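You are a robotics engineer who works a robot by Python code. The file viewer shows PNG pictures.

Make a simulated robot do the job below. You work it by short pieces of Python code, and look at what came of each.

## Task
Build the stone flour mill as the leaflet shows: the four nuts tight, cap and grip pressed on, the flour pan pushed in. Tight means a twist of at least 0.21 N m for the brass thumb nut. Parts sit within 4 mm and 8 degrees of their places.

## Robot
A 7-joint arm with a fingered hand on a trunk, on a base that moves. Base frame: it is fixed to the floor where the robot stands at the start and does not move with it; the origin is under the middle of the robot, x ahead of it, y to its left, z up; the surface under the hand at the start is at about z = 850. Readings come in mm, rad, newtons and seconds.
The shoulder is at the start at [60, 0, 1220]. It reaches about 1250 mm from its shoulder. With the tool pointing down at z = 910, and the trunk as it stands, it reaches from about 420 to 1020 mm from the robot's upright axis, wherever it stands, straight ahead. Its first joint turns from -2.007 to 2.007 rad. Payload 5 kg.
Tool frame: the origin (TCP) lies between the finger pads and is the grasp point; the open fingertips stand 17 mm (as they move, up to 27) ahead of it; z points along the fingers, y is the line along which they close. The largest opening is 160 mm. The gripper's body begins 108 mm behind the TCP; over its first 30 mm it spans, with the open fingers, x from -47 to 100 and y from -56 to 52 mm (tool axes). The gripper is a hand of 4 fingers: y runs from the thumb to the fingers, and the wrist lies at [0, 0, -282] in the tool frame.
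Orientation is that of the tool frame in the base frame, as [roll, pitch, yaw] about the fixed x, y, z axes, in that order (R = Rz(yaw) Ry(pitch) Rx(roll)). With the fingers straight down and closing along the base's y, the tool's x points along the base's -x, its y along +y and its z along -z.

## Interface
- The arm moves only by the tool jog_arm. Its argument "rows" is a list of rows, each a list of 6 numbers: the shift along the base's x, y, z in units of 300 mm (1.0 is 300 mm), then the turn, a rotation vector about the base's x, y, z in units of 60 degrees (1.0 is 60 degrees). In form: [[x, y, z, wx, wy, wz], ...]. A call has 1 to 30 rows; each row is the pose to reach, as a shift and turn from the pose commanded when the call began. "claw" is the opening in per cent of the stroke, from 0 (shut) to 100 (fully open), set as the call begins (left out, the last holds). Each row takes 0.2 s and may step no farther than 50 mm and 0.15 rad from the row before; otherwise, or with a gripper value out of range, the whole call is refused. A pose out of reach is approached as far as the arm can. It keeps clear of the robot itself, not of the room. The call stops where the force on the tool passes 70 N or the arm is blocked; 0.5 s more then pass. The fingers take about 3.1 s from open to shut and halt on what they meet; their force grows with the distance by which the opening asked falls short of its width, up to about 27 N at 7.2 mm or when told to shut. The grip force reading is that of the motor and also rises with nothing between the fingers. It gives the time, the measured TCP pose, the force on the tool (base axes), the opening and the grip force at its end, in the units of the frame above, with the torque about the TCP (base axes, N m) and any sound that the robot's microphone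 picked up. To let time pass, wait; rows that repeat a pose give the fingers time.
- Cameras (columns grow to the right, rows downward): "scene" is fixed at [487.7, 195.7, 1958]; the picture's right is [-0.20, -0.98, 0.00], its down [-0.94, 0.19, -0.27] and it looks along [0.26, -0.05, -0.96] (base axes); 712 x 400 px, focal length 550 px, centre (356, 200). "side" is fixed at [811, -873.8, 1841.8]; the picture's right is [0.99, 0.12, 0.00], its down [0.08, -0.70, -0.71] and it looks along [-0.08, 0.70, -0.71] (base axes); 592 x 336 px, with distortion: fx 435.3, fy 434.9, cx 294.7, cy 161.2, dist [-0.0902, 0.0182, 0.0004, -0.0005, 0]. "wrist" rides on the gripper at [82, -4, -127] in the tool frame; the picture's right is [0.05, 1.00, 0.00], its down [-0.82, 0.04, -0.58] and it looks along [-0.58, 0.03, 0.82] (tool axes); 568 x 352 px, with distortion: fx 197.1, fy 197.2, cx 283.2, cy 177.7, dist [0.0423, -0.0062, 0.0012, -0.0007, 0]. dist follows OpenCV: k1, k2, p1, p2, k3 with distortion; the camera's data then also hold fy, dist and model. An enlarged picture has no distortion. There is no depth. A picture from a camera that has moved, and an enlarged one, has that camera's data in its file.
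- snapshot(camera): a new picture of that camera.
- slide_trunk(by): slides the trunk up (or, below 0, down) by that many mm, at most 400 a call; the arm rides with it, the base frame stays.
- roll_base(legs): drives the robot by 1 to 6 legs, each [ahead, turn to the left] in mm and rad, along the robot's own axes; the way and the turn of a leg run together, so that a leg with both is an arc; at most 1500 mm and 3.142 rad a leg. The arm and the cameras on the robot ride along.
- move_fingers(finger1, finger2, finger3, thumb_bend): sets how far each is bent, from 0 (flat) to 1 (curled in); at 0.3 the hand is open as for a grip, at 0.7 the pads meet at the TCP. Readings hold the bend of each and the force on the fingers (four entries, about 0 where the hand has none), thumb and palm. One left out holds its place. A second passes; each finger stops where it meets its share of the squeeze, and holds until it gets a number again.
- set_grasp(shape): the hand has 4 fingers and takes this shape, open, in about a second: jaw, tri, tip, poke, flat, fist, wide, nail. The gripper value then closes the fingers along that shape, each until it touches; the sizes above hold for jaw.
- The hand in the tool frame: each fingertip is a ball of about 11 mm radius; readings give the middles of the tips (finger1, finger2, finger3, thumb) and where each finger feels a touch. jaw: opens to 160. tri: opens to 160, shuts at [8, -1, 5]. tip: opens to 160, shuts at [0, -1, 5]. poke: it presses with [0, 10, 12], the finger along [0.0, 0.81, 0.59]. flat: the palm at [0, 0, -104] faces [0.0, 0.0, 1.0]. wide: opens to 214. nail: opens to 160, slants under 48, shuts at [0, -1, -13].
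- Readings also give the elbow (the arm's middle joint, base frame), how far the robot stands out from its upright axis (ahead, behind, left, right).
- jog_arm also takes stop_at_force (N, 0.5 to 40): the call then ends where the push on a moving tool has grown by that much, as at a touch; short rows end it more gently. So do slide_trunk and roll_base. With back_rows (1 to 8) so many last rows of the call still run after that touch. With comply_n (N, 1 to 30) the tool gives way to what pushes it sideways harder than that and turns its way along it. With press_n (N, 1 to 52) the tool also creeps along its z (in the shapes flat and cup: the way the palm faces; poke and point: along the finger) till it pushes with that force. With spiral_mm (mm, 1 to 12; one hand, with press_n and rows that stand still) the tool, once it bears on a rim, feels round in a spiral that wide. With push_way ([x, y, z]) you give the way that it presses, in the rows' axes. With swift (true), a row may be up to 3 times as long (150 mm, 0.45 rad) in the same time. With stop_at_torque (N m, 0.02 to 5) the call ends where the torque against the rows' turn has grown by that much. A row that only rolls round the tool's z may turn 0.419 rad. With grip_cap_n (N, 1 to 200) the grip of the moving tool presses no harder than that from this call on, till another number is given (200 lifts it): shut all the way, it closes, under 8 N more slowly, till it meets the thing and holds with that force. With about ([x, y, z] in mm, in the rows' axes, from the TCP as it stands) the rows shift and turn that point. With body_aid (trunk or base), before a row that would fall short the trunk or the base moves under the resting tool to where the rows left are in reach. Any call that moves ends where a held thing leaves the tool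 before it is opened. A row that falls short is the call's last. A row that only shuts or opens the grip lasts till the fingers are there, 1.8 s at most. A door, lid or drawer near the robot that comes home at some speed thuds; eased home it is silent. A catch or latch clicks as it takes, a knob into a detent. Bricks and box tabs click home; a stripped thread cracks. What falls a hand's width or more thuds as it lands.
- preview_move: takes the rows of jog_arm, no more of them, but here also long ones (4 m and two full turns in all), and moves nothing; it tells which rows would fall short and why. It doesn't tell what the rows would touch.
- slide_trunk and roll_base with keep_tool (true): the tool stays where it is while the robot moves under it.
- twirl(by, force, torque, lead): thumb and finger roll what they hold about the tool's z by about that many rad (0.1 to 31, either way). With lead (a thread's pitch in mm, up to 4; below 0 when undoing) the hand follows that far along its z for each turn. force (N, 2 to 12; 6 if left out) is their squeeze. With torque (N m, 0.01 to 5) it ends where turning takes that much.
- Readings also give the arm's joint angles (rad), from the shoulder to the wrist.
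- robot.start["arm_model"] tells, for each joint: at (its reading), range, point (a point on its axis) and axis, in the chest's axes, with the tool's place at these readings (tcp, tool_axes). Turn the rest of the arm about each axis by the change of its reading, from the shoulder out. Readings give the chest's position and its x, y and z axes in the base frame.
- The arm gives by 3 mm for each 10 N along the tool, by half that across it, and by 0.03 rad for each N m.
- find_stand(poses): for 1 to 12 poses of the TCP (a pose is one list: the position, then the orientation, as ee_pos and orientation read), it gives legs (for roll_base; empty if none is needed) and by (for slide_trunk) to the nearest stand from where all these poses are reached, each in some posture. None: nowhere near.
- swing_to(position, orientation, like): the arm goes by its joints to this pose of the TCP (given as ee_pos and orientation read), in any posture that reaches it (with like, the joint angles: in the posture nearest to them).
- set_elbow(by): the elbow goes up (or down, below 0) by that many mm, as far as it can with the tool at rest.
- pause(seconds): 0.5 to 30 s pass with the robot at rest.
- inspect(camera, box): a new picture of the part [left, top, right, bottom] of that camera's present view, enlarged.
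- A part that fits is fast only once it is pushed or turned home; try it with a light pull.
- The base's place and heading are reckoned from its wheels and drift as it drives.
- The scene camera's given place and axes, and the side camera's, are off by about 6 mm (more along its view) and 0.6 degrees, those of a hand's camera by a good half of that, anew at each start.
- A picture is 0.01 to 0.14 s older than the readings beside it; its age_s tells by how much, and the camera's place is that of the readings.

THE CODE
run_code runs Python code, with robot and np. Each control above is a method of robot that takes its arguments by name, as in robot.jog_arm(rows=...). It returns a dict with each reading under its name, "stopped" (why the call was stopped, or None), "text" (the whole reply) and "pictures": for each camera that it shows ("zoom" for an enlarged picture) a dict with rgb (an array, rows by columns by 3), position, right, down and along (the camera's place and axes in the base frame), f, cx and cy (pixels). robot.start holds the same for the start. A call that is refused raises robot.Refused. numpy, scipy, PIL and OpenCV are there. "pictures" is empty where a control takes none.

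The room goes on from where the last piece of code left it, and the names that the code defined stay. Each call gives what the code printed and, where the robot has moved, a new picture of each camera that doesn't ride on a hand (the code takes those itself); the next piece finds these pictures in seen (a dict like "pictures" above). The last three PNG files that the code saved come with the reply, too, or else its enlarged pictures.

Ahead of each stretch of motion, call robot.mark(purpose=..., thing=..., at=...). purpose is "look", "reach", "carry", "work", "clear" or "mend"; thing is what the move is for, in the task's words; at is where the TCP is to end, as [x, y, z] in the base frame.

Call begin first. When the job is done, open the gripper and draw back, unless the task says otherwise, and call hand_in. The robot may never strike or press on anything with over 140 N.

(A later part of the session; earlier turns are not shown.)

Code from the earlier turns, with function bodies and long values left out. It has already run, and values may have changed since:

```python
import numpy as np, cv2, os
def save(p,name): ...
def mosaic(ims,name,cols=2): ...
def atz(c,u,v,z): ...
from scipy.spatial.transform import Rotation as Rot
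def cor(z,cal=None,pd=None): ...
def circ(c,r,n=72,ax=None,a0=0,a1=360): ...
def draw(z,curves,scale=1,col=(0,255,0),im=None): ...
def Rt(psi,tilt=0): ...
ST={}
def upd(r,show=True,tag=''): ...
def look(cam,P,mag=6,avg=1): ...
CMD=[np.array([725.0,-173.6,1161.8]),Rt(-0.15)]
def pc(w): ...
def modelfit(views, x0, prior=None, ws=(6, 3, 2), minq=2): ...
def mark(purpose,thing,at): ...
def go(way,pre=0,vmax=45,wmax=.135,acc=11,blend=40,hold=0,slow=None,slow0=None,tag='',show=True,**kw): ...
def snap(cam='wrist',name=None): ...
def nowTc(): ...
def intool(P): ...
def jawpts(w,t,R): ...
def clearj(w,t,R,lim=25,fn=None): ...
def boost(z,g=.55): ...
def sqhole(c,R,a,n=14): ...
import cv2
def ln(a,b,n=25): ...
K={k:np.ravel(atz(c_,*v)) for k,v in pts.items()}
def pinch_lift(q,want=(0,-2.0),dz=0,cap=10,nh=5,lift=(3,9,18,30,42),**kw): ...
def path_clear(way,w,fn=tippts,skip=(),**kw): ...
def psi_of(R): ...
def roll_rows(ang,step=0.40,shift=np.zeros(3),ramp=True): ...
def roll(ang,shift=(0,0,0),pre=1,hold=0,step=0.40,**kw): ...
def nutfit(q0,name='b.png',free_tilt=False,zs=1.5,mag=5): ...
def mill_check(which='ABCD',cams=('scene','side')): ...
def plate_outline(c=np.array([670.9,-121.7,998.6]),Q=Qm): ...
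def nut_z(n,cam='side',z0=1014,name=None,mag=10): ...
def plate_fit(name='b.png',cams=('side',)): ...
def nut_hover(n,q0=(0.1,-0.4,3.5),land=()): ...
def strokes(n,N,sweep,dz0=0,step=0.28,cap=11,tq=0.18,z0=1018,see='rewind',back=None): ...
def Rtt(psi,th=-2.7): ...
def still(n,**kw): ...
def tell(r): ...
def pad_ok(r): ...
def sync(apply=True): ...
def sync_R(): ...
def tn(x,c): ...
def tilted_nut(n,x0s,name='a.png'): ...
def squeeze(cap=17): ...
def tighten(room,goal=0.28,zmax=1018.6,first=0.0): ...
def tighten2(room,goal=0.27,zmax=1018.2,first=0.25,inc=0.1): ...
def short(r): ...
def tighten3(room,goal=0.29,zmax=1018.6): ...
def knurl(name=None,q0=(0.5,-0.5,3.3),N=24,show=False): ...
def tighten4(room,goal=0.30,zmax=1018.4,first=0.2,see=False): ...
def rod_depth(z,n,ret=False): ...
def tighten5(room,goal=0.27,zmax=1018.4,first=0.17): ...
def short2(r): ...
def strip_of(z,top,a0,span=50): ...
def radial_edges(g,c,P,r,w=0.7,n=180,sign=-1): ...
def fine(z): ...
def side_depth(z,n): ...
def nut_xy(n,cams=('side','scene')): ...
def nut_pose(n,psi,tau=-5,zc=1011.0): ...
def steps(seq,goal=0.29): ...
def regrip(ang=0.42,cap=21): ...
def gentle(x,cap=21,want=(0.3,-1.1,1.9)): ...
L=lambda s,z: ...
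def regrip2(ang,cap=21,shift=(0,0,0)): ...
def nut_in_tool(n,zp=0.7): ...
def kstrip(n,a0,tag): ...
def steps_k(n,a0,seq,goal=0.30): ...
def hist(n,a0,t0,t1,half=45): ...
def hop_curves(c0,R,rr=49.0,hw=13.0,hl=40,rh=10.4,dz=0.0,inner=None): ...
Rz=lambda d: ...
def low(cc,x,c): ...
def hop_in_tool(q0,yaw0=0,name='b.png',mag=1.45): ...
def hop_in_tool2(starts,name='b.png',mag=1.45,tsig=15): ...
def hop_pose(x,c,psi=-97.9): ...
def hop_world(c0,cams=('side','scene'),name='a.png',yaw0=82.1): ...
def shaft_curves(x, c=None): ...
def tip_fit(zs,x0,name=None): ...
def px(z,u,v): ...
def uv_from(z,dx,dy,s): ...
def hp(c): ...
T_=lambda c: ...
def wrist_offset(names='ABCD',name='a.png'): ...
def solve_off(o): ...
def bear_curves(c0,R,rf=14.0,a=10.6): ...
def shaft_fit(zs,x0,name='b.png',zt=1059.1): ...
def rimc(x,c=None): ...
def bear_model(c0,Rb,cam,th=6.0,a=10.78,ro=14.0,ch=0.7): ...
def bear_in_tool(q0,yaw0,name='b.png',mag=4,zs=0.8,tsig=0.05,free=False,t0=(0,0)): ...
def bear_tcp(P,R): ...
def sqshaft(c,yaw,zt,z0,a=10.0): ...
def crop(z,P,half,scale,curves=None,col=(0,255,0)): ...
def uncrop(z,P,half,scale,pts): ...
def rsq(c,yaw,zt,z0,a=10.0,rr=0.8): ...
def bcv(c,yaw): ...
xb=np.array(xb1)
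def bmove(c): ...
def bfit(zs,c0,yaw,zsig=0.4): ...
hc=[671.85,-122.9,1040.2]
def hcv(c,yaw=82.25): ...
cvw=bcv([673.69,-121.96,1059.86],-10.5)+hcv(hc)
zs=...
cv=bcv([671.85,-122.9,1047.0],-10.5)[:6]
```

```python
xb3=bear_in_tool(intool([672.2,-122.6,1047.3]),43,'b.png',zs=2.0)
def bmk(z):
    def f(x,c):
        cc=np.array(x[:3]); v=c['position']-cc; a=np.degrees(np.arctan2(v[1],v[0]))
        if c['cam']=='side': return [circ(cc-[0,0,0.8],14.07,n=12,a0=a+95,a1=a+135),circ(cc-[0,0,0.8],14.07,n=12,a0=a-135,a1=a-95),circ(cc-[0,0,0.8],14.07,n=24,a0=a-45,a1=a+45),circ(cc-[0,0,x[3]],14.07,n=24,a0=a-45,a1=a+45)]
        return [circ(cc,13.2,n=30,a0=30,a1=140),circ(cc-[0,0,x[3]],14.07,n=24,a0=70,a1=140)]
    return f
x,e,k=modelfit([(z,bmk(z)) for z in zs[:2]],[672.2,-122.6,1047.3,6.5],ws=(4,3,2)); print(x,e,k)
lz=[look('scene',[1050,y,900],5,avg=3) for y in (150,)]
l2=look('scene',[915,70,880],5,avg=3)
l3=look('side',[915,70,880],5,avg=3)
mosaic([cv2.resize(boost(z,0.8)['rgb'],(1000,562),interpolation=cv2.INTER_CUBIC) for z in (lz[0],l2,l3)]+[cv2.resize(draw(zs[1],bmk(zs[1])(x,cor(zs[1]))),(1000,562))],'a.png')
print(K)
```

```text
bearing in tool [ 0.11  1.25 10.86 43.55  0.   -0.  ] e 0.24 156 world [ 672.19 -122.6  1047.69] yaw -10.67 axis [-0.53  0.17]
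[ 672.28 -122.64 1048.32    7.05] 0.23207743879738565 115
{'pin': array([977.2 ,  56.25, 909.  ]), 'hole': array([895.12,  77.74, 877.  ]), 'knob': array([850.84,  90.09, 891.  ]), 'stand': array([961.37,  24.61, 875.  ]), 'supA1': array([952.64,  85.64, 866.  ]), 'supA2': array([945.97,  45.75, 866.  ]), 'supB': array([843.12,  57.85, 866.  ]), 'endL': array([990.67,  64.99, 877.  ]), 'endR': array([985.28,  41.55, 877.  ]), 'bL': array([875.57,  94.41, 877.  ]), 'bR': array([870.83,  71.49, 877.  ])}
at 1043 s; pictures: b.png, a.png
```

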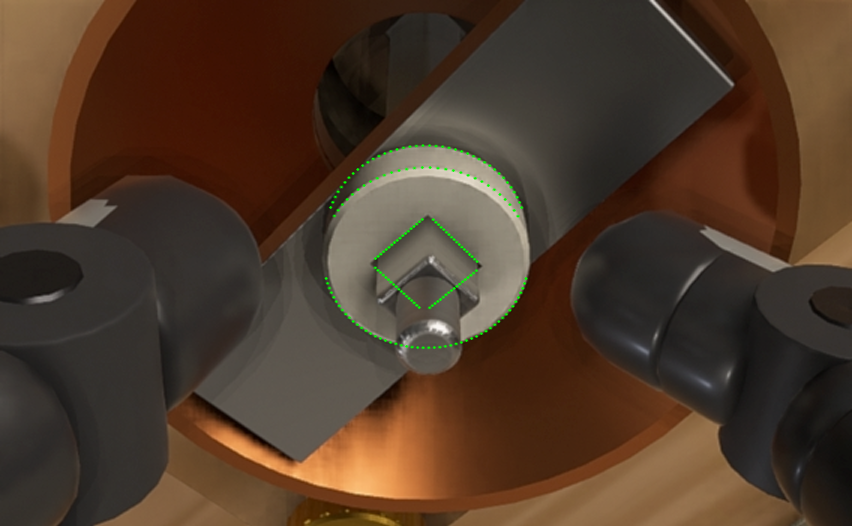

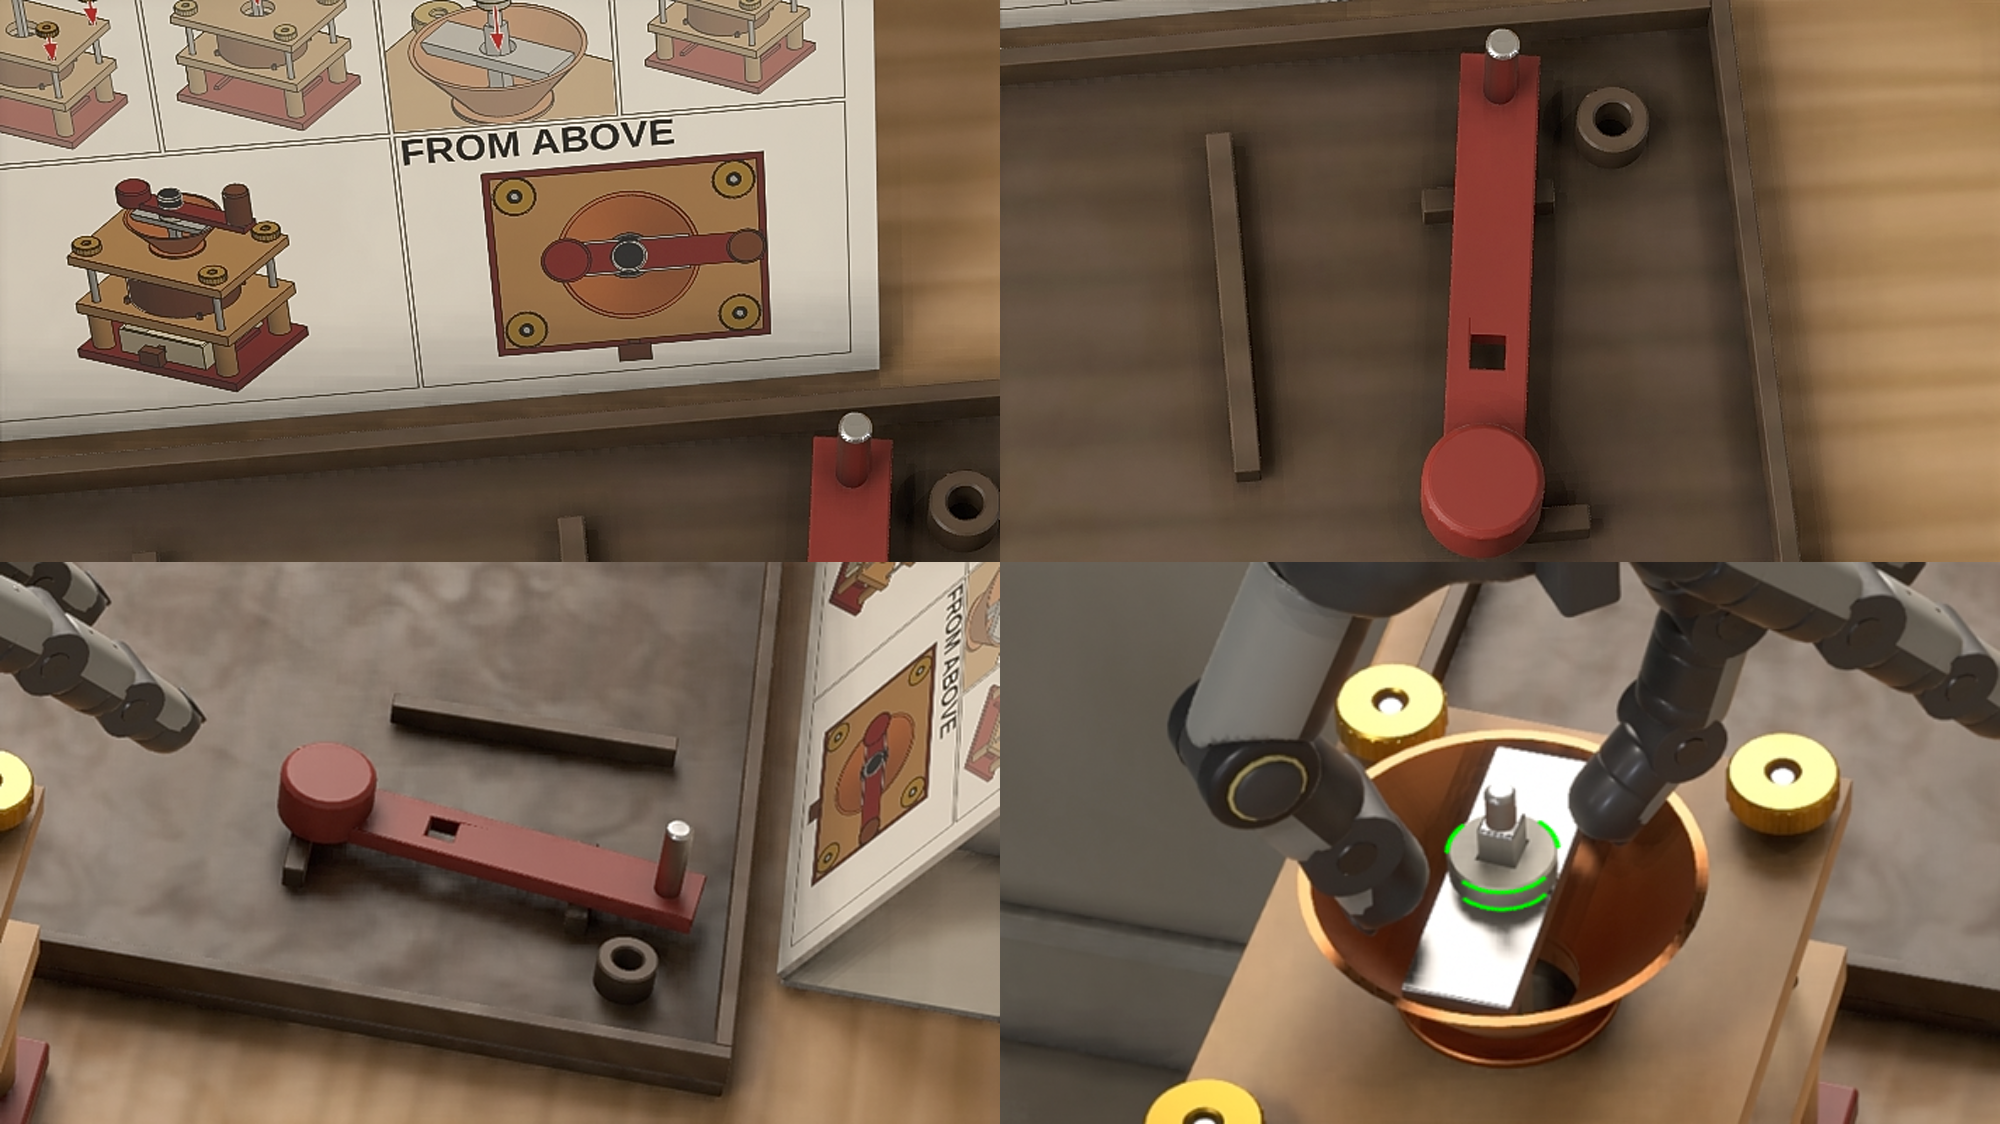

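```python
zc=[boost(look('scene',[912,72,880],4.6,avg=4),0.7),boost(look('side',[912,72,880],6,avg=4),0.7)]
# crank model: origin = hole centre on the top face, u = towards the pin
def crank_curves(c0,R,cam,D,hole=True,pin=True,knob=True,u0=-24,u1=None):
    hw,th,Lend,a,uk,rk,hk,up,hp=D
    T=lambda P: np.array(c0)+np.atleast_2d(P)@R.T
    v=R.T@(cam['position']-np.array(c0)); sg=np.sign(v[1]) or 1
    u1=Lend-2 if u1 is None else u1
    o=[T(ln([u0,s*hw,0],[min(u1,72),s*hw,0],40)) for s in(-1,1)]
    o+=[T(ln([u0+4,sg*hw,-th],[u1,sg*hw,-th],40))]
    if hole: o+=sqhole(c0,R,a)
    if knob:
        an=np.degrees(np.arctan2(v[1],v[0]-uk))
        o+=[T(circ([uk,0,hk-1.2],rk,n=30,a0=an+110,a1=an+250)),T(circ([uk,0,-th+1],rk,n=16,a0=an-40,a1=an+40))]
    if pin: o+=[T(circ([up,0,hp-0.7],4.9,n=20,a0=np.degrees(np.arctan2(v[1],v[0]-up))+100,a1=np.degrees(np.arctan2(v[1],v[0]-up))+260))]
    o+=[T(ln([Lend,-hw+1,0],[Lend,-hw+6,0],6)),T(ln([Lend,hw-1,0],[Lend,hw-4,0],4))]
    return o
def cf(x,c):
    R=Rz(x[3])@Rot.from_euler('xy',x[4:6],degrees=True).as_matrix()
    o=crank_curves(x[:3],R,c,x[6:])
    if c['cam']=='scene': o=o[:2]+o[3:]
    return o
x0=[895.1,77.7,877,-14.8,0,0, 12,10,96,10.8,-46,17.5,14,85,32]
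xc,e,k=modelfit([(z,cf) for z in zc],x0,lambda y:np.r_[y[4:6]/1.0],ws=(8,5,3,2))
print(np.round(xc,2),e,k)
mosaic([draw(z,cf(xc,cor(z)),scale=2.4 if z['cam']=='scene' else 2.8) for z in zc],'a.png',cols=1)
```

```text
[895.05  78.03 876.52 -14.56  -0.34  -0.27  11.99   8.13  96.67  11.07 -45.61  16.67  14.28  85.52  31.37] 0.26919644745969823 418
at 1043 s; pictures: a.png
```

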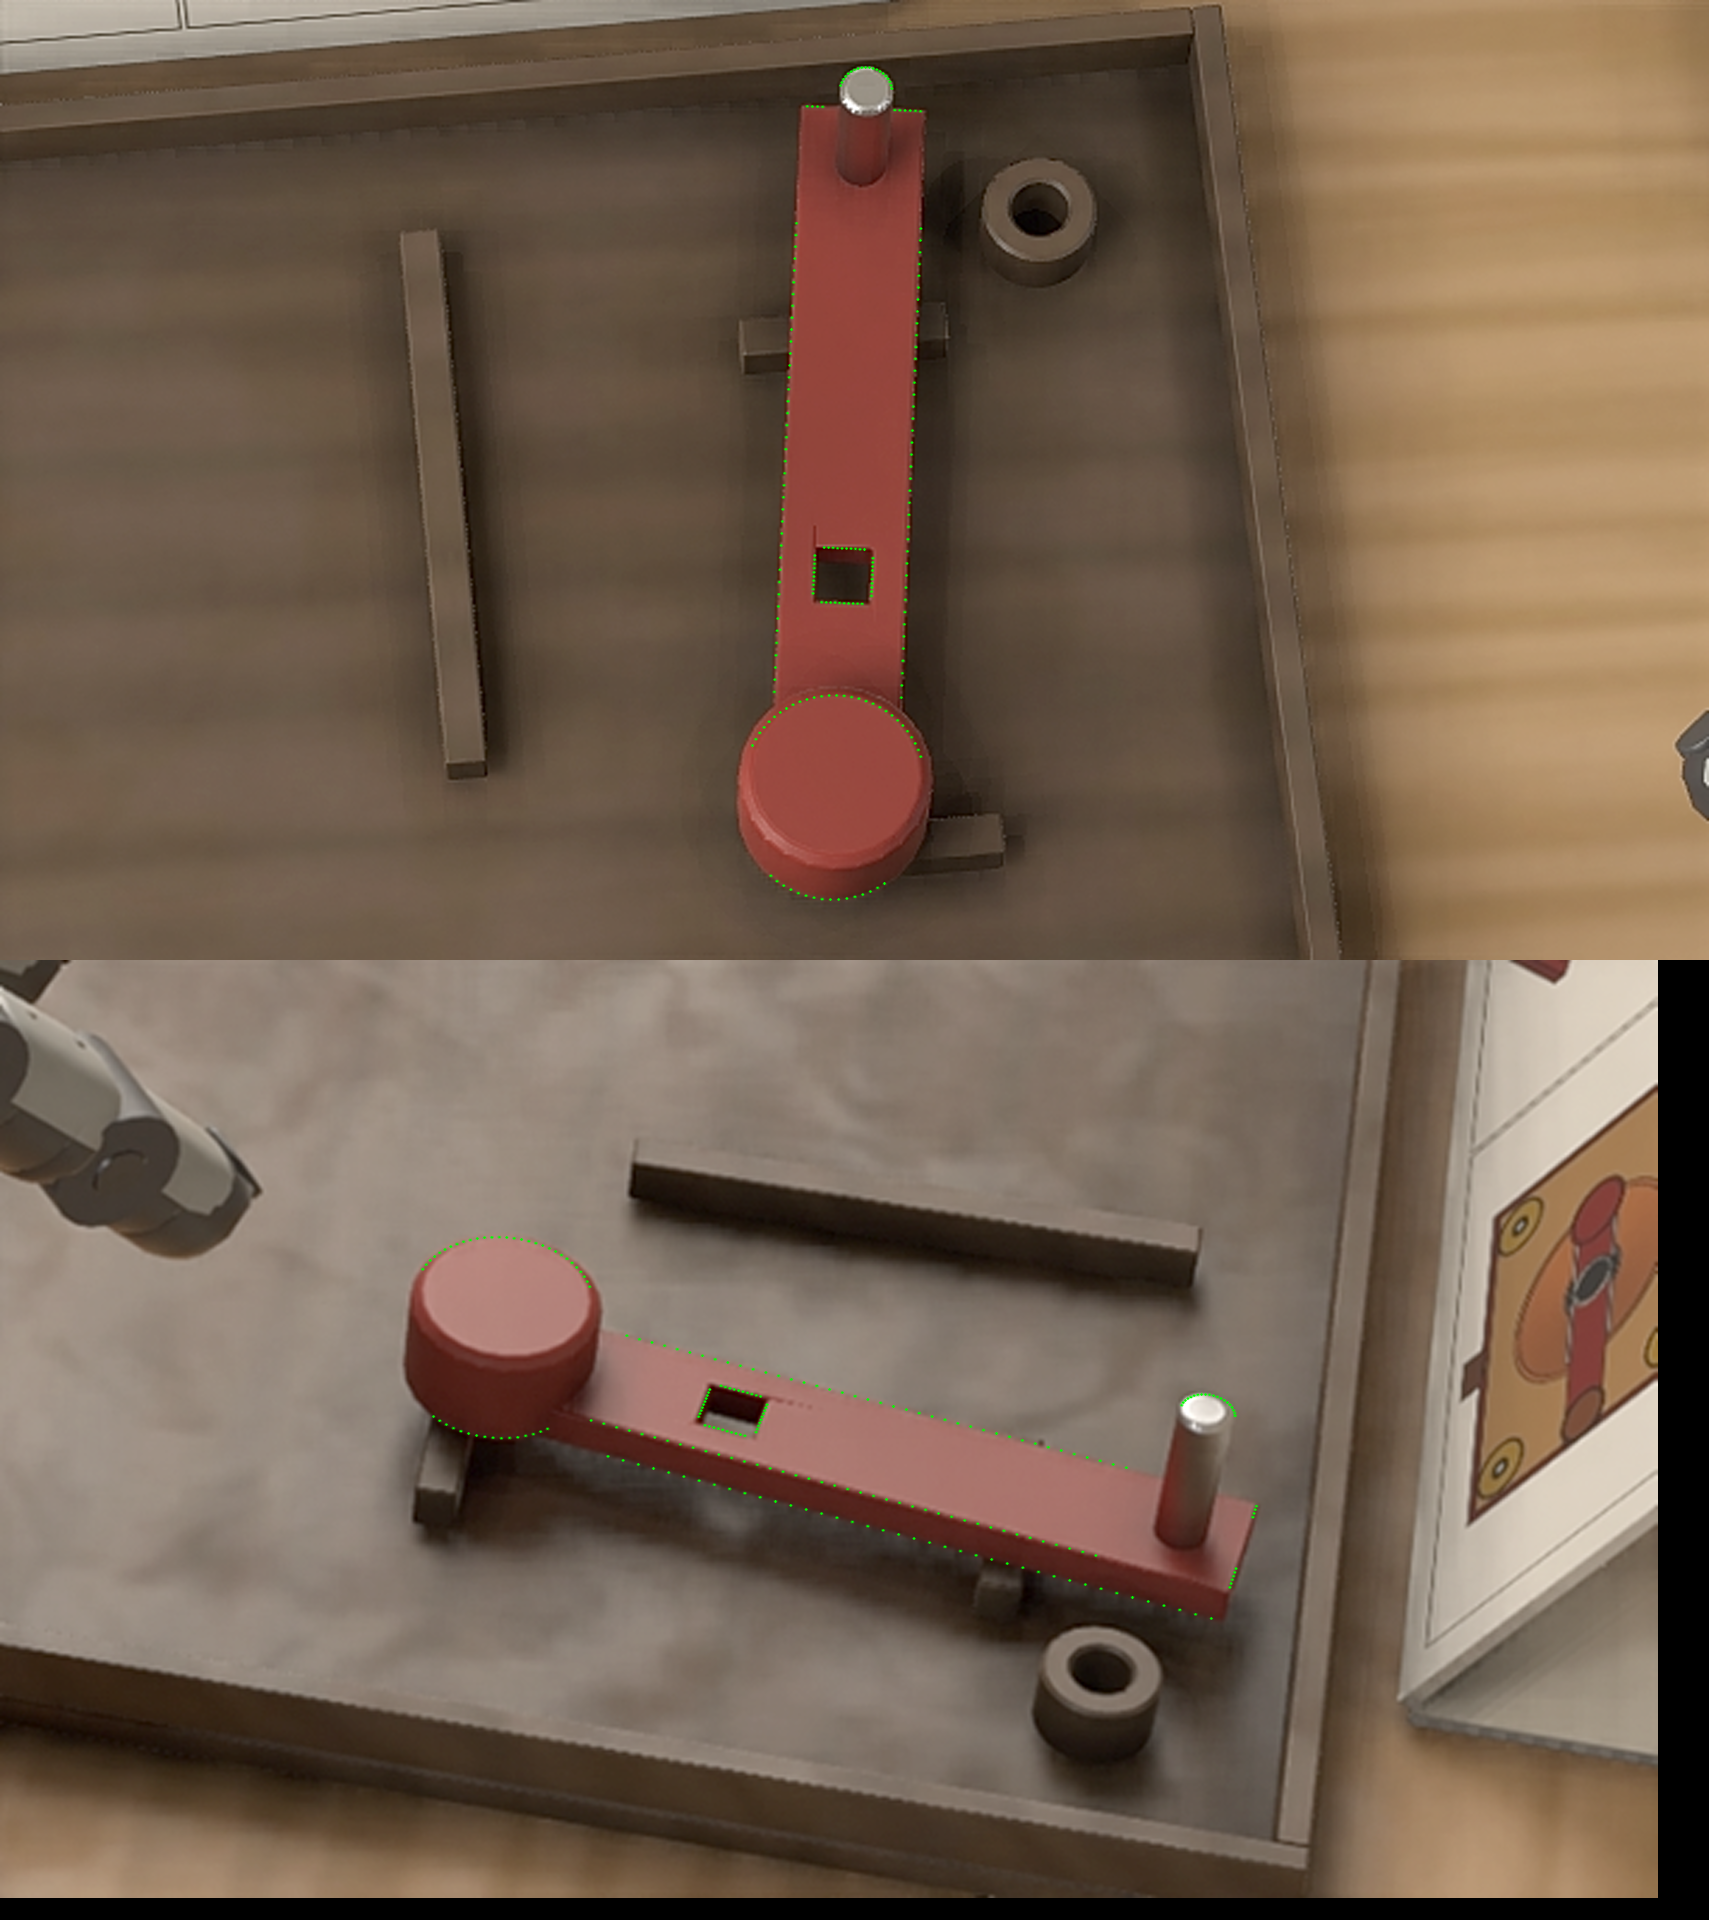

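```python
cS=cor(zc[0]); c0=xc[:3].copy(); Rc=Rz(xc[3])
for u,v in [(740,319),(744,355),(945,303),(948,340),(1000,815),(1004,851),(403,233),(447,762),(485,760)]:
    P=atz(cS,(u+.5)/2.4-.5,(v+.5)/2.4-.5,868.4); print(np.round(P,1),np.round(Rc.T@(P-c0),1))
for u,v in [(738,790),(932,790)]:
    P=atz(cS,(u+.5)/2.4-.5,(v+.5)/2.4-.5,885); print('knob',np.round(Rc.T@(P-c0),1))
Rg=Rt(xc[3])
for ug in (5,6,7,8):
    t=c0+Rc@[ug,0,0]; t[2]=878
    print(ug,[clearj(w,t,Rg,12,jawpts) for w in (38,20)])
print(robot.preview_move(rows=[np.r_[(t-CMD[0])/300,Rot.from_matrix(Rg@CMD[1].T).as_rotvec()/np.radians(60)].tolist()])['text'][:600])
```

```text
[953.9  85.4 868.4] [55.1 21.9 -8.1]
[946.4  86.2 868.4] [47.7 20.8 -8.1]
[949.2  45.8 868.4] [ 60.5 -17.6  -8.1]
[941.5  46.9 868.4] [ 52.8 -18.4  -8.1]
[844.8  58.2 868.4] [-43.7 -31.8  -8.1]
[837.6  59.  868.4] [-50.8 -32.8  -8.1]
[984.8 145.7 868.4] [69.9 88.1 -8.1]
[876.4 158.5 868.4] [-38.3  73.2  -8.1]
[875.3 151.3 868.4] [-37.6  66.   -8.1]
knob [-47.1  17.8   8.5]
knob [-45.3 -18.3   8.5]
5 [{'knob': (6.8, 2), 'crank': (5.6, 3), 'supA': (5.0, 3)}, {'knob': (-0.2, 2), 'crank': (-3.6, 3), 'supA': (3.3, 3)}]
6 [{'knob': (7.4, 2), 'crank': (5.6, 3), 'supA': (4.2, 3)}, {'knob': (0.5, 2), 'crank': (-3.6, 3), 'supA': (2.4, 3)}]
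7 [{'knob': (8.0, 2), 'crank': (5.6, 3), 'supA': (3.4, 3)}, {'knob': (1.3, 2), 'crank': (-3.6, 3), 'supA': (1.4, 3)}]
8 [{'knob': (8.6, 2), 'crank': (5.6, 3), 'supA': (2.6, 3)}, {'knob': (2.0, 2), 'crank': (-3.6, 3), 'supA': (0.5, 3)}]
every row is in reach
fingertips at the last pose, as now bent (base frame): [[904.0, 203.0, 893.0], [910.0, 105.0, 872.0], [963.0, 189.0, 894.0], [893.0, 44.0, 874.0]]
at 1043 s; pictures: scene, side
```

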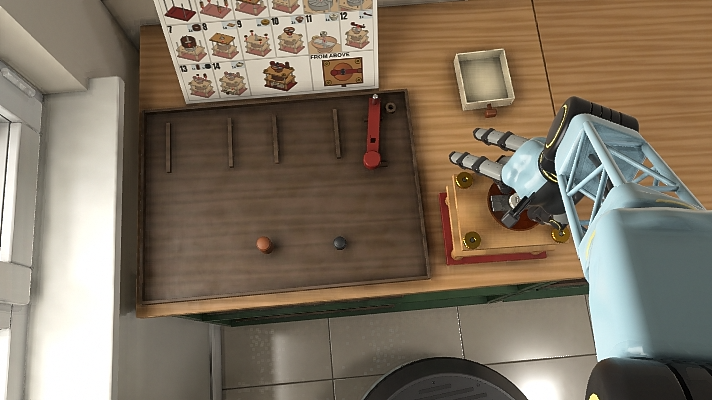

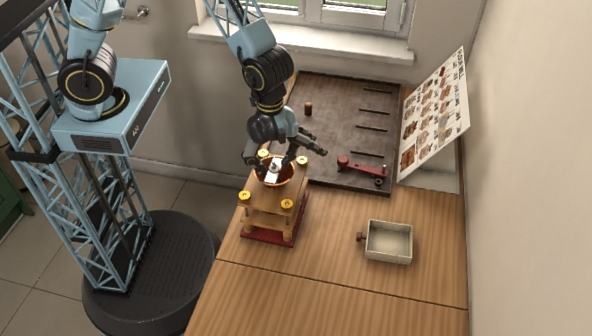

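```python
tg=c0+Rc@[6.1,0,0]; tg[2]=878.0
Rg=Rt(xc[3]+0.3)
tg=tg-Rg@[0,-0.7,0]
mark('clear','bearing',[680,-116,1108])
r=go([(CMD[0]+[0,0,32],CMD[1].copy()),(np.array([680.,-116,1108]),Rt(-53))],vmax=25,acc=9,blend=15)
upd(robot.set_grasp(shape='jaw'),False)
way=[(np.array([800.,-5,1105]),Rt(-28)),(tg+[0,0,110],Rg),(tg+[0,0,22],Rg)]
print(path_clear(way,100,jawpts,vmax=36,acc=8,blend=60)); print(path_clear(way,38,jawpts,vmax=36,acc=8,blend=60))
```

```text
t1044.4 p[678.9, -116.4, 1108.0] psi -53.2 F[0.1, 0.2, 0.8] T[-0.01, -0.01, 0.02] w40.2 g0.2 ff[0.0, 0.0, 0.0, 0.1, 0.1, 0.0] err[-1.1 -0.4  0. ] [-0.19 -0.61 -0.2 ] 
15 {'shaft': (20.6, 0, [718.0, -81.0, 1107.0]), 'rimR': (16.6, 0, [901.0, 77.0, 900.0]), 'sup3': (13.5, 2, [901.0, 77.0, 900.0])}
None
15 {'shaft': (20.2, 0, [699.0, -98.0, 1108.0]), 'knob': (8.0, 2, [901.0, 77.0, 900.0]), 'crank': (12.2, 2, [901.0, 77.0, 900.0]), 'supA': (19.4, 3, [901.0, 77.0, 900.0]), 'supB': (29.7, 2, [901.0, 77.0, 900.0])}
None
at 1045 s; pictures: scene, side
```

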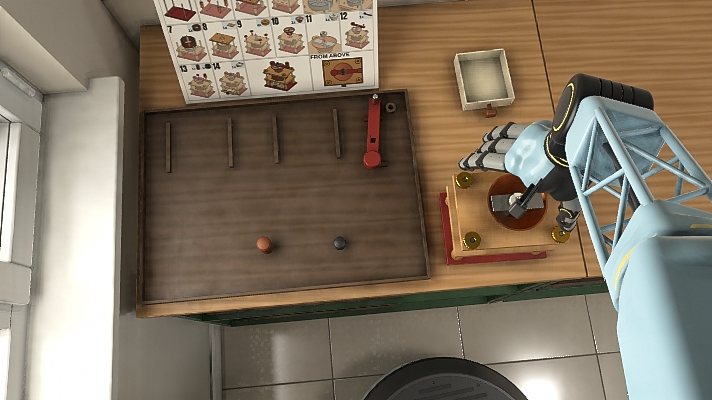

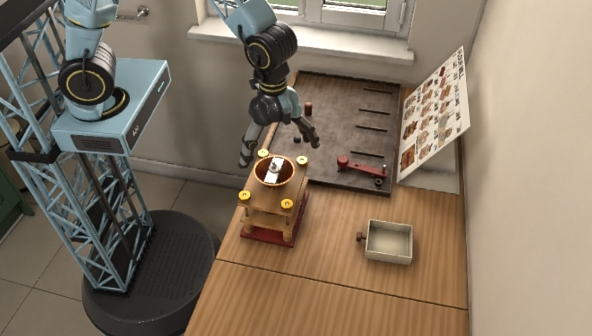

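```python
zsh=[boost(look('wrist',[672,-122,1056],6,avg=4),0.7),boost(look('scene',[672,-122,1056],6,avg=3),0.7),boost(look('side',[672,-122,1056],6,avg=3),0.7)]
mark('reach','crank',tg)
r=go(way,vmax=36,acc=8,blend=60,hold=1,claw=pc(38))
tell(ST); print(ST['fingertips'])
zw=boost(look('wrist',c0+Rc@[15,0,0],2.2,avg=3),0.7)
zf=[boost(look('scene',tg,6,avg=3),0.7),boost(look('side',tg,6,avg=3),0.7)]
cvs=cf(xc,cor(zf[1]))
mosaic([draw(zw,cvs,scale=1.6),cv2.resize(snap('wrist')['rgb'],(909,563)),cv2.resize(zf[0]['rgb'],(909,511)),cv2.resize(zf[1]['rgb'],(909,516))],'a.png')
cv=rsq([672.25,-122.6],-10.5,1059.1,1048)+[circ([672.25,-122.6,1069],4.0,n=30)]
mosaic([crop(z,[672,-122,1056],80,4,cv) for z in zsh],'b.png',cols=3)
```

```text
t1049.0 p[898.9, 77.2, 901.0] psi -14.5 F[-0.1, 0.3, 0.3] T[-0.01, 0.0, 0.0] w36.5 g0.0 ff[0.0, 0.0, 0.1, 0.0, 0.0, 0.1] err[-2.2  0.   1. ] [ 0.14 -0.51 -0.27] 
1049.0 z 901.0 g 0.0 w 36.5 F [-0.1, 0.3, 0.3] [-0.17, 0.12, -0.16] T [-0.01, 0.0, 0.0] | f [0.1, 29.1, 6.4] [-0.2, 15.3, 7.8] | t [-0.8, -30.7, 4.9] [-1.9, -13.9, 3.9] 0.0 0.0 
[[30.4, 29.4, 6.6], [0.1, 29.1, 6.4], [-29.9, 29.3, 6.2], [-0.8, -30.7, 4.9]]
at 1049 s; pictures: scene, side, a.png, b.png
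```

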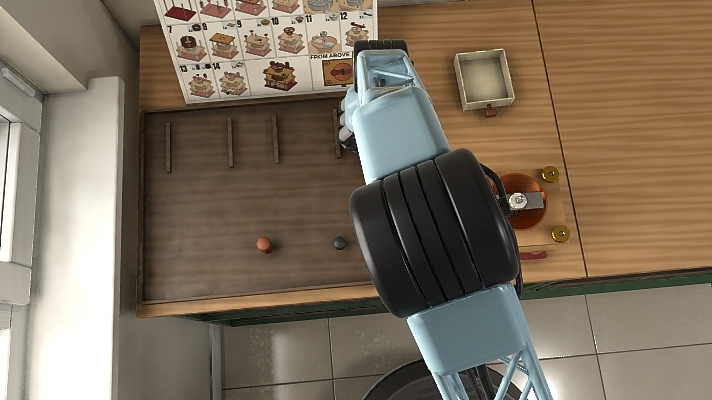

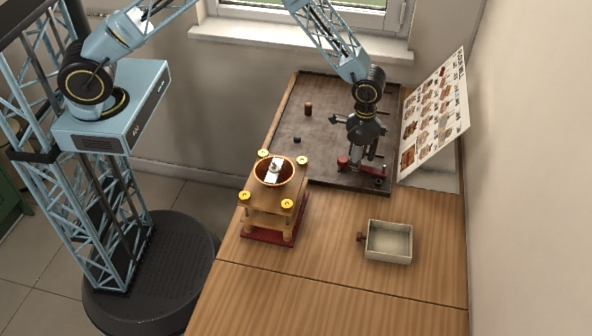

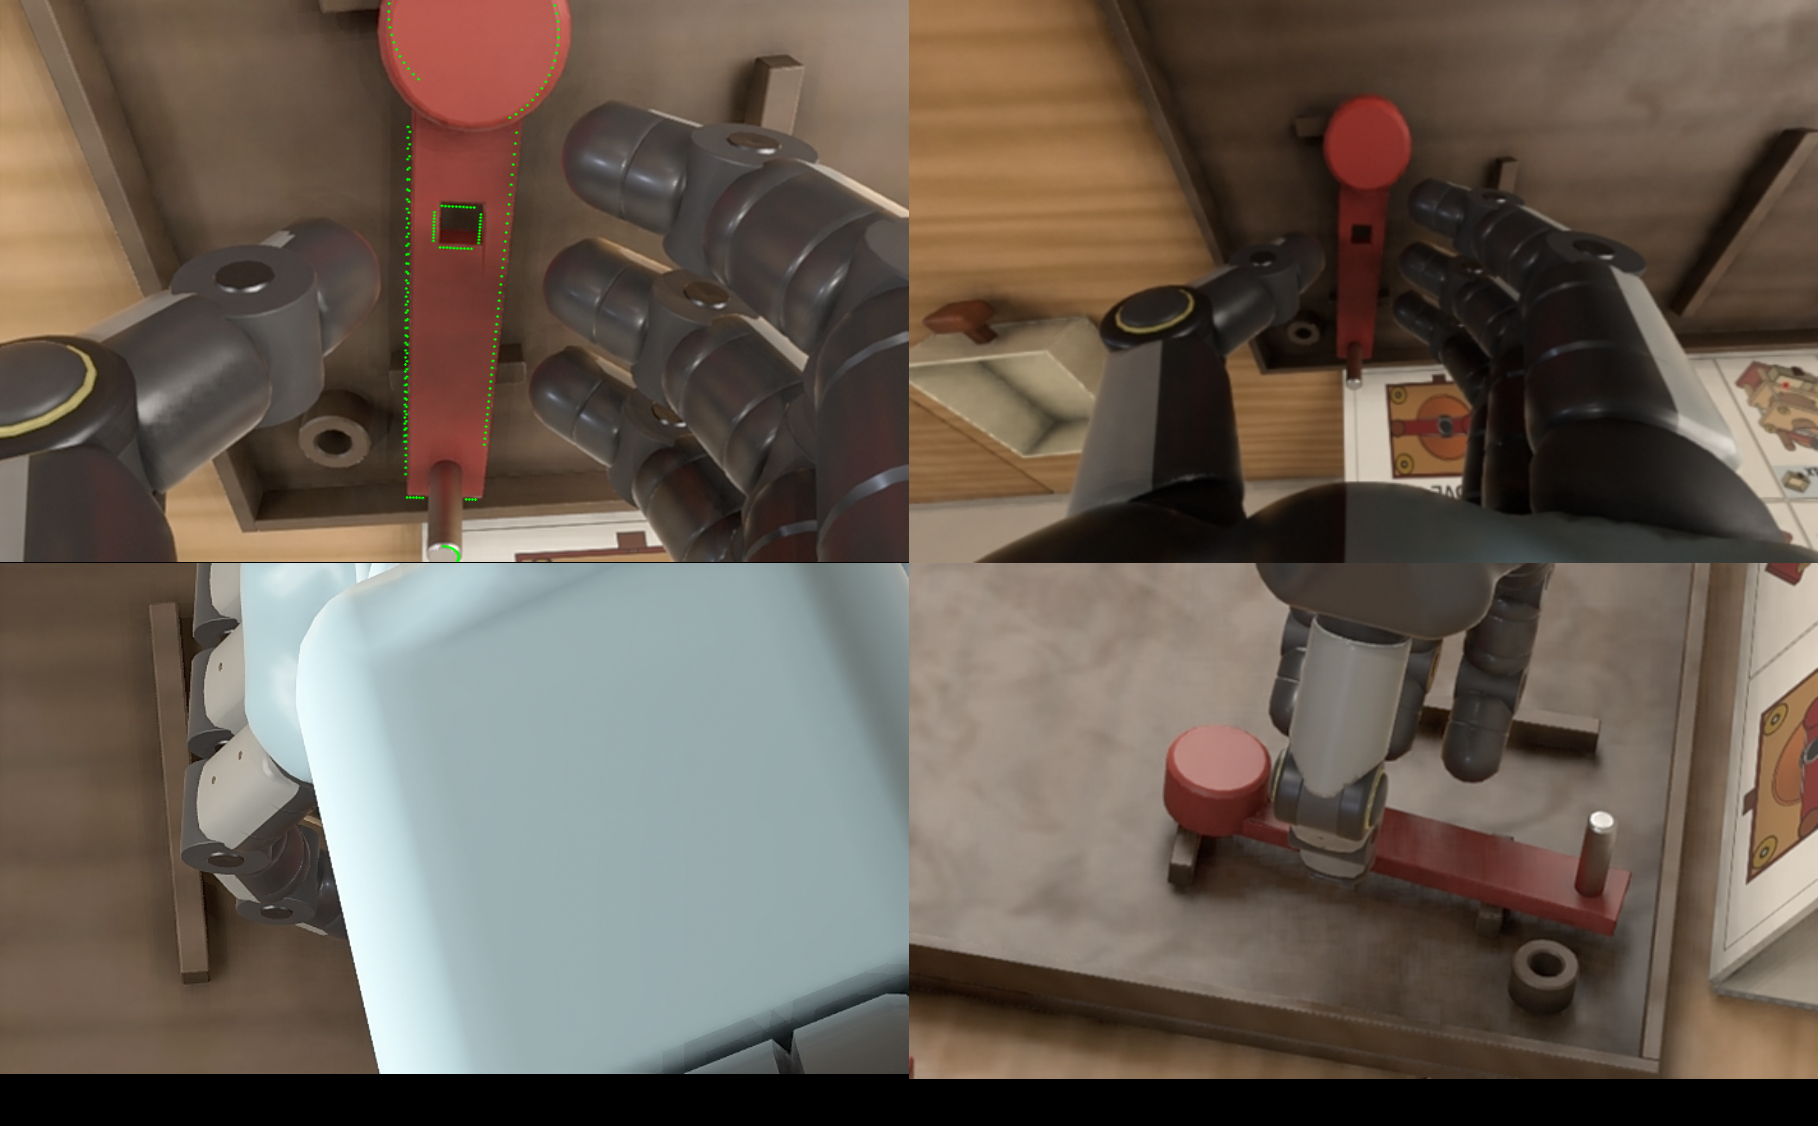

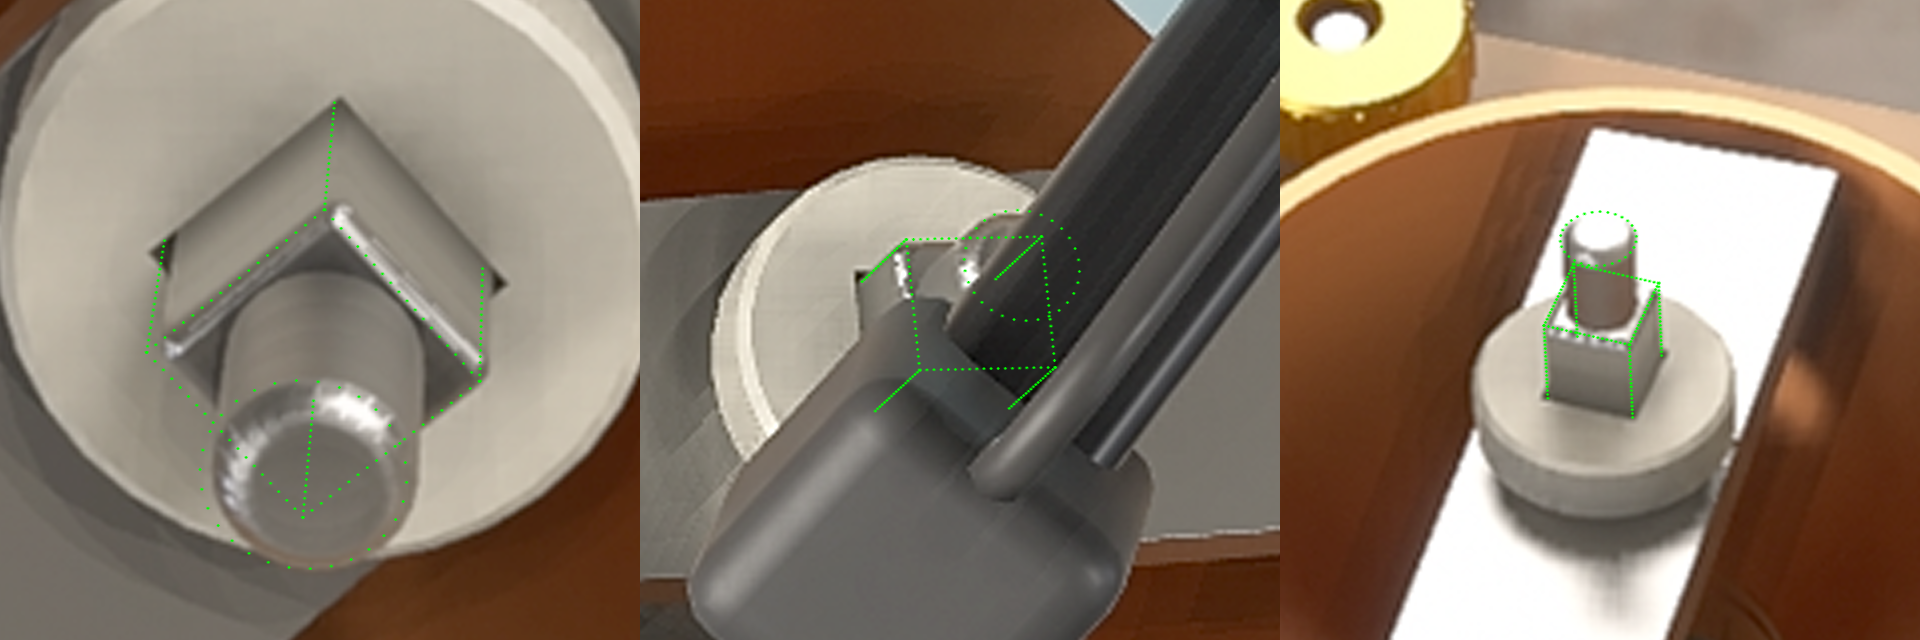

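```python
CD=xc[6:].copy(); CD[4]=-46.2; CD[5]=18.0
def crank_w(c0_,R,cam,D=CD,u0=-24,u1=70,gap=None):
    hw,th,Lend,a,uk,rk,hk,up,hp=D
    T=lambda P: np.array(c0_)+np.atleast_2d(P)@R.T
    o=[T(ln([u0,s*hw,0],[u1,s*hw,0],60)) for s in(-1,1)] if gap is None else [T(ln([a_,s*hw,0],[b_,s*hw,0],20)) for s in(-1,1) for a_,b_ in gap]
    o+=sqhole(c0_,R,a)
    o+=[T(ln([Lend,-hw+1,0],[Lend,-hw+5,0],6)),T(ln([Lend,hw-1,0],[Lend,hw-5,0],6))]
    o+=[T(circ([uk,0,hk-2.2],rk,n=24,a0=50,a1=130)),T(circ([uk,0,hk-2.2],rk,n=24,a0=230,a1=310))]
    return o
def crank_in_tool(c_guess,yaw,name='b.png',free=False,gap=None,mag=2.0,zsig=1.5,t0=(0,0)):
    t,R=nowTc(); Rc_=Rz(yaw)
    z=boost(look('wrist',np.array(c_guess)+Rc_@[5,0,0],mag,avg=4),0.7)
    def f(x,c): return crank_w(x[:3],Rz(x[3])@Rot.from_euler('xy',x[4:6],degrees=True).as_matrix(),c,gap=gap)
    x,e,k=modelfit([(z,f)],[*c_guess,yaw,*t0],lambda y:np.r_[(y[2]-c_guess[2])/zsig,(y[4:6]-np.array(t0))/(3 if free else 0.1)],ws=(7,4,3,2))
    Rw=Rz(x[3])@Rot.from_euler('xy',x[4:6],degrees=True).as_matrix()
    q=R.T@(x[:3]-t); Q=R.T@Rw
    print('crank world',np.round(x,2),'e %.2f'%e,k,'| in tool',np.round(q,2),'u',np.round(Q[:,0],4),'n',np.round(Q[:,2],4),'tcp',np.round(t,1))
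    if name: save(draw(z,f(x,cor(z)),scale=2),name)
    return x,q,Q
xw,qk,Qk=crank_in_tool(xc[:3]+[0,1,0],xc[3])
```

```text
crank world [895.41  79.   876.53 -14.5    0.02   0.06] e 0.25 204 | in tool [ 4.41 -0.23 23.15] u [-1.   -0.    0.01] n [-0.01  0.01 -1.  ] tcp [899.5  78.  899.7]
at 1049 s; pictures: b.png
```

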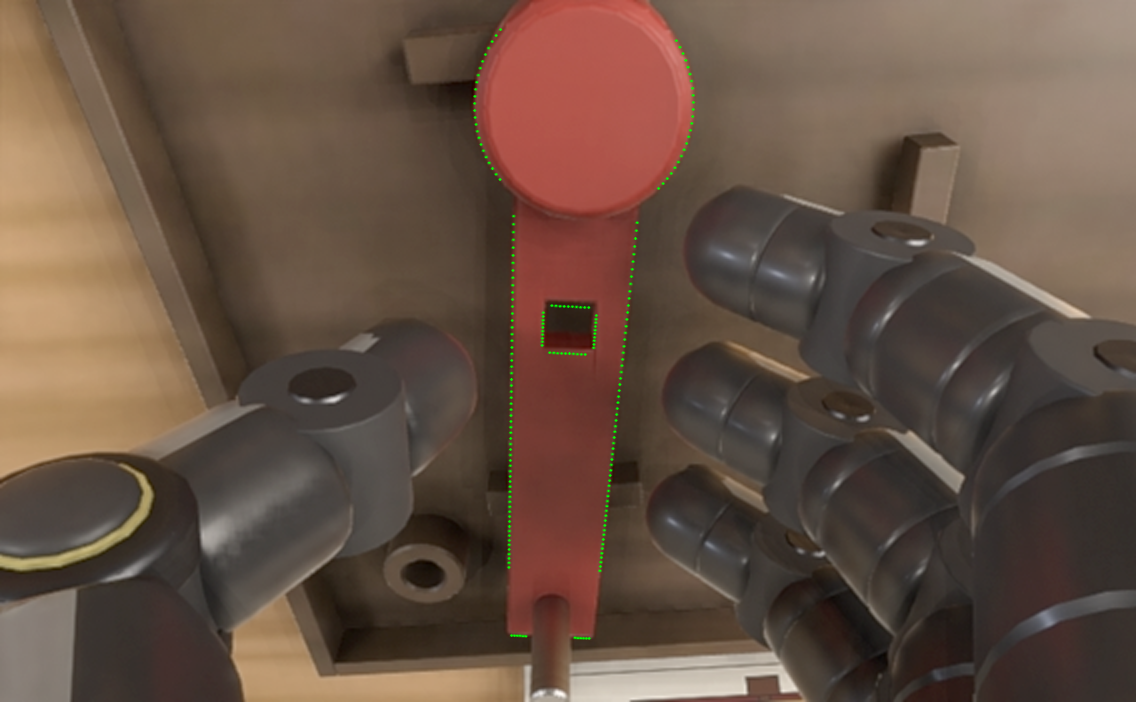

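```python
d=CMD[1]@[-1.3,0.5,0]
r=go([(CMD[0]+d+[0,0,-6],CMD[1].copy()),(CMD[0]+d+[0,0,-21.9],CMD[1].copy())],vmax=4.5,acc=2.5,blend=2,hold=2,stop_at_force=2)
tell(ST); print(ST['fingertips'])
xw,qk,Qk=crank_in_tool(xc[:3],xc[3])
zf=boost(look('side',tg,6,avg=3),0.7); save(cv2.resize(zf['rgb'],None,fx=2,fy=2,interpolation=cv2.INTER_CUBIC),'a.png')
```

```text
t1050.8 p[900.9, 77.5, 877.0] psi -14.5 F[0.07, 0.06, 0.87] T[0.02, 0.0, -0.01] w37.3 g0.1 ff[0.1, 0.0, 0.0, 0.0, 0.0, 0.0] err[-1.6  0.2 -1.1] [ 0.14 -0.51 -0.27] 
1050.8 z 877.0 g 0.1 w 37.3 F [0.0, -0.3, 0.5] [0.07, 0.06, 0.87] T [0.02, 0.0, -0.01] | f [0.1, 29.1, 6.4] [-0.2, 15.3, 7.8] | t [-0.1, -31.9, 3.6] [-1.9, -13.9, 3.9] 0.0 0.0 
[[30.4, 29.4, 6.6], [0.1, 29.1, 6.4], [-29.9, 29.3, 6.2], [-0.1, -31.9, 3.6]]
crank world [895.21  77.15 876.02 -14.53   0.     0.19] e 0.26 197 | in tool [ 6.9  -0.23  1.03] u [-1.   -0.    0.01] n [-0.01  0.   -1.  ] tcp [901.9  75.6 877.1]
at 1051 s; pictures: scene, side, b.png, a.png
```

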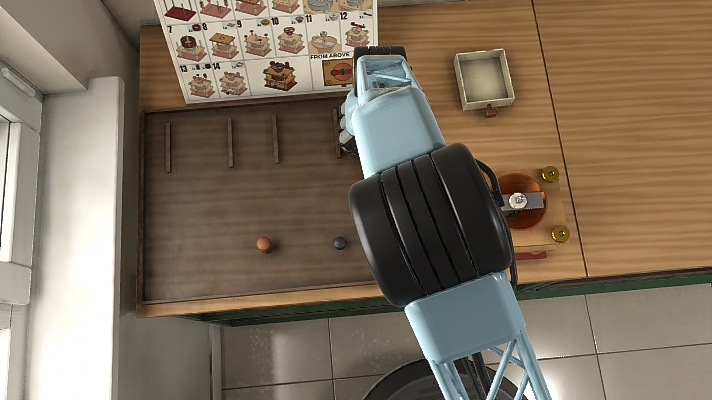

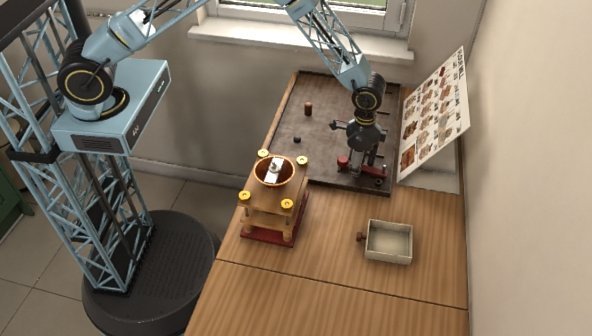

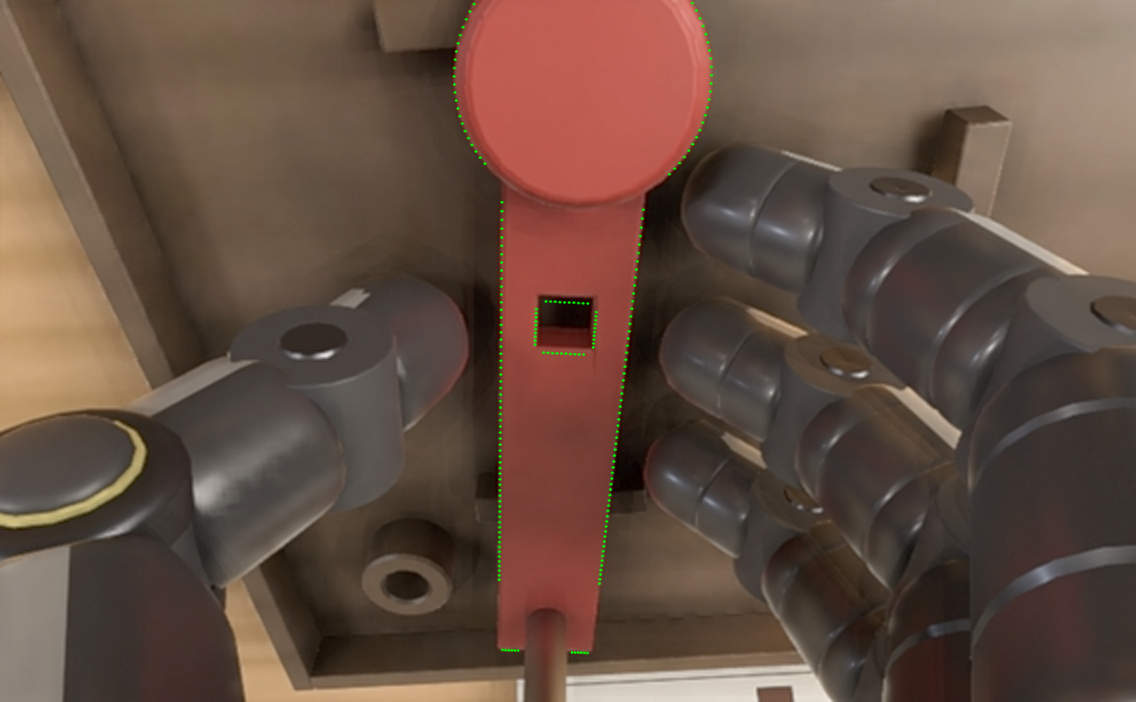

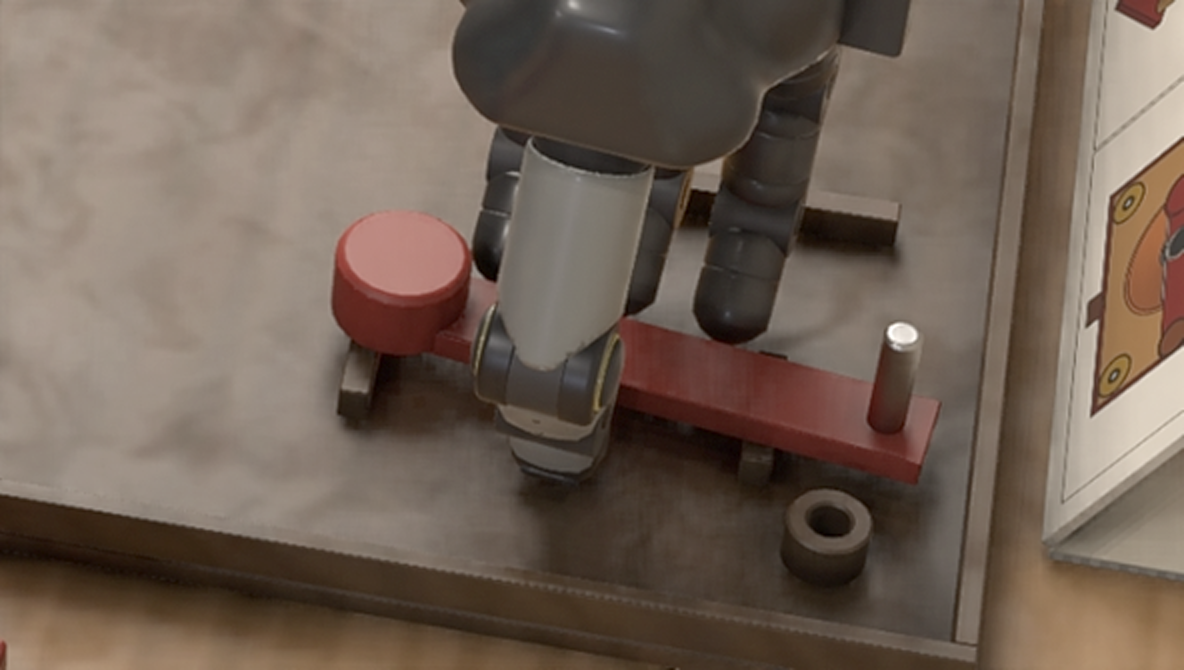

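```python
d=CMD[1]@[0.6,0.5,0]
r=go([(CMD[0]+d+[0,0,0.6],CMD[1].copy())],vmax=2,acc=2,hold=9,claw=0,grip_cap_n=16)
tell(ST); print(ST['fingertips'],ST['finger forces'],ST.get('touch'))
xw,qk,Qk=crank_in_tool(xc[:3],xc[3],gap=[(-20,-12),(16,26),(50,70)],free=True)
```

```text
t1053.6 p[901.0, 77.6, 877.5] psi -14.5 F[-0.15, -0.43, -0.09] T[0.04, 0.05, 0.03] w20.2 g16.0 ff[4.1, 5.1, 4.3, 0.1, 14.4, 0.1] err[-1.1 -0.4 -1.2] [ 0.33 -0.68 -0.21] touch: [[29.9, 11.1, 6.7], [0.5, 10.3, 6.6], [-30.4, 11.2, 5.8], [-0.4, -13.0, 4.0]]
1053.6 z 877.5 g 16.0 w 20.2 F [-0.8, -0.1, 0.0] [-0.15, -0.43, -0.09] T [0.04, 0.05, 0.03] | f [-0.8, 19.4, 5.6] [0.5, 10.3, 6.6] | t [0.2, -22.2, 3.7] [-0.4, -13.0, 4.0] 5.1 14.4 
[[29.6, 20.0, 5.6], [-0.8, 19.4, 5.6], [-30.3, 20.2, 5.5], [0.2, -22.2, 3.7]] [4.1, 5.1, 4.3, 0.1, 14.4, 0.1] [[29.9, 11.1, 6.7], [0.5, 10.3, 6.6], [-30.4, 11.2, 5.8], [-0.4, -13.0, 4.0]]
crank world [894.98  77.71 876.47 -14.4   -0.01  -0.17] e 0.25 206 | in tool [ 7.7  -0.36  1.59] u [-1.  0.  0.] n [-0.    0.01 -1.  ] tcp [902.5  76.1 878.1]
at 1054 s; pictures: scene, side, b.png
```

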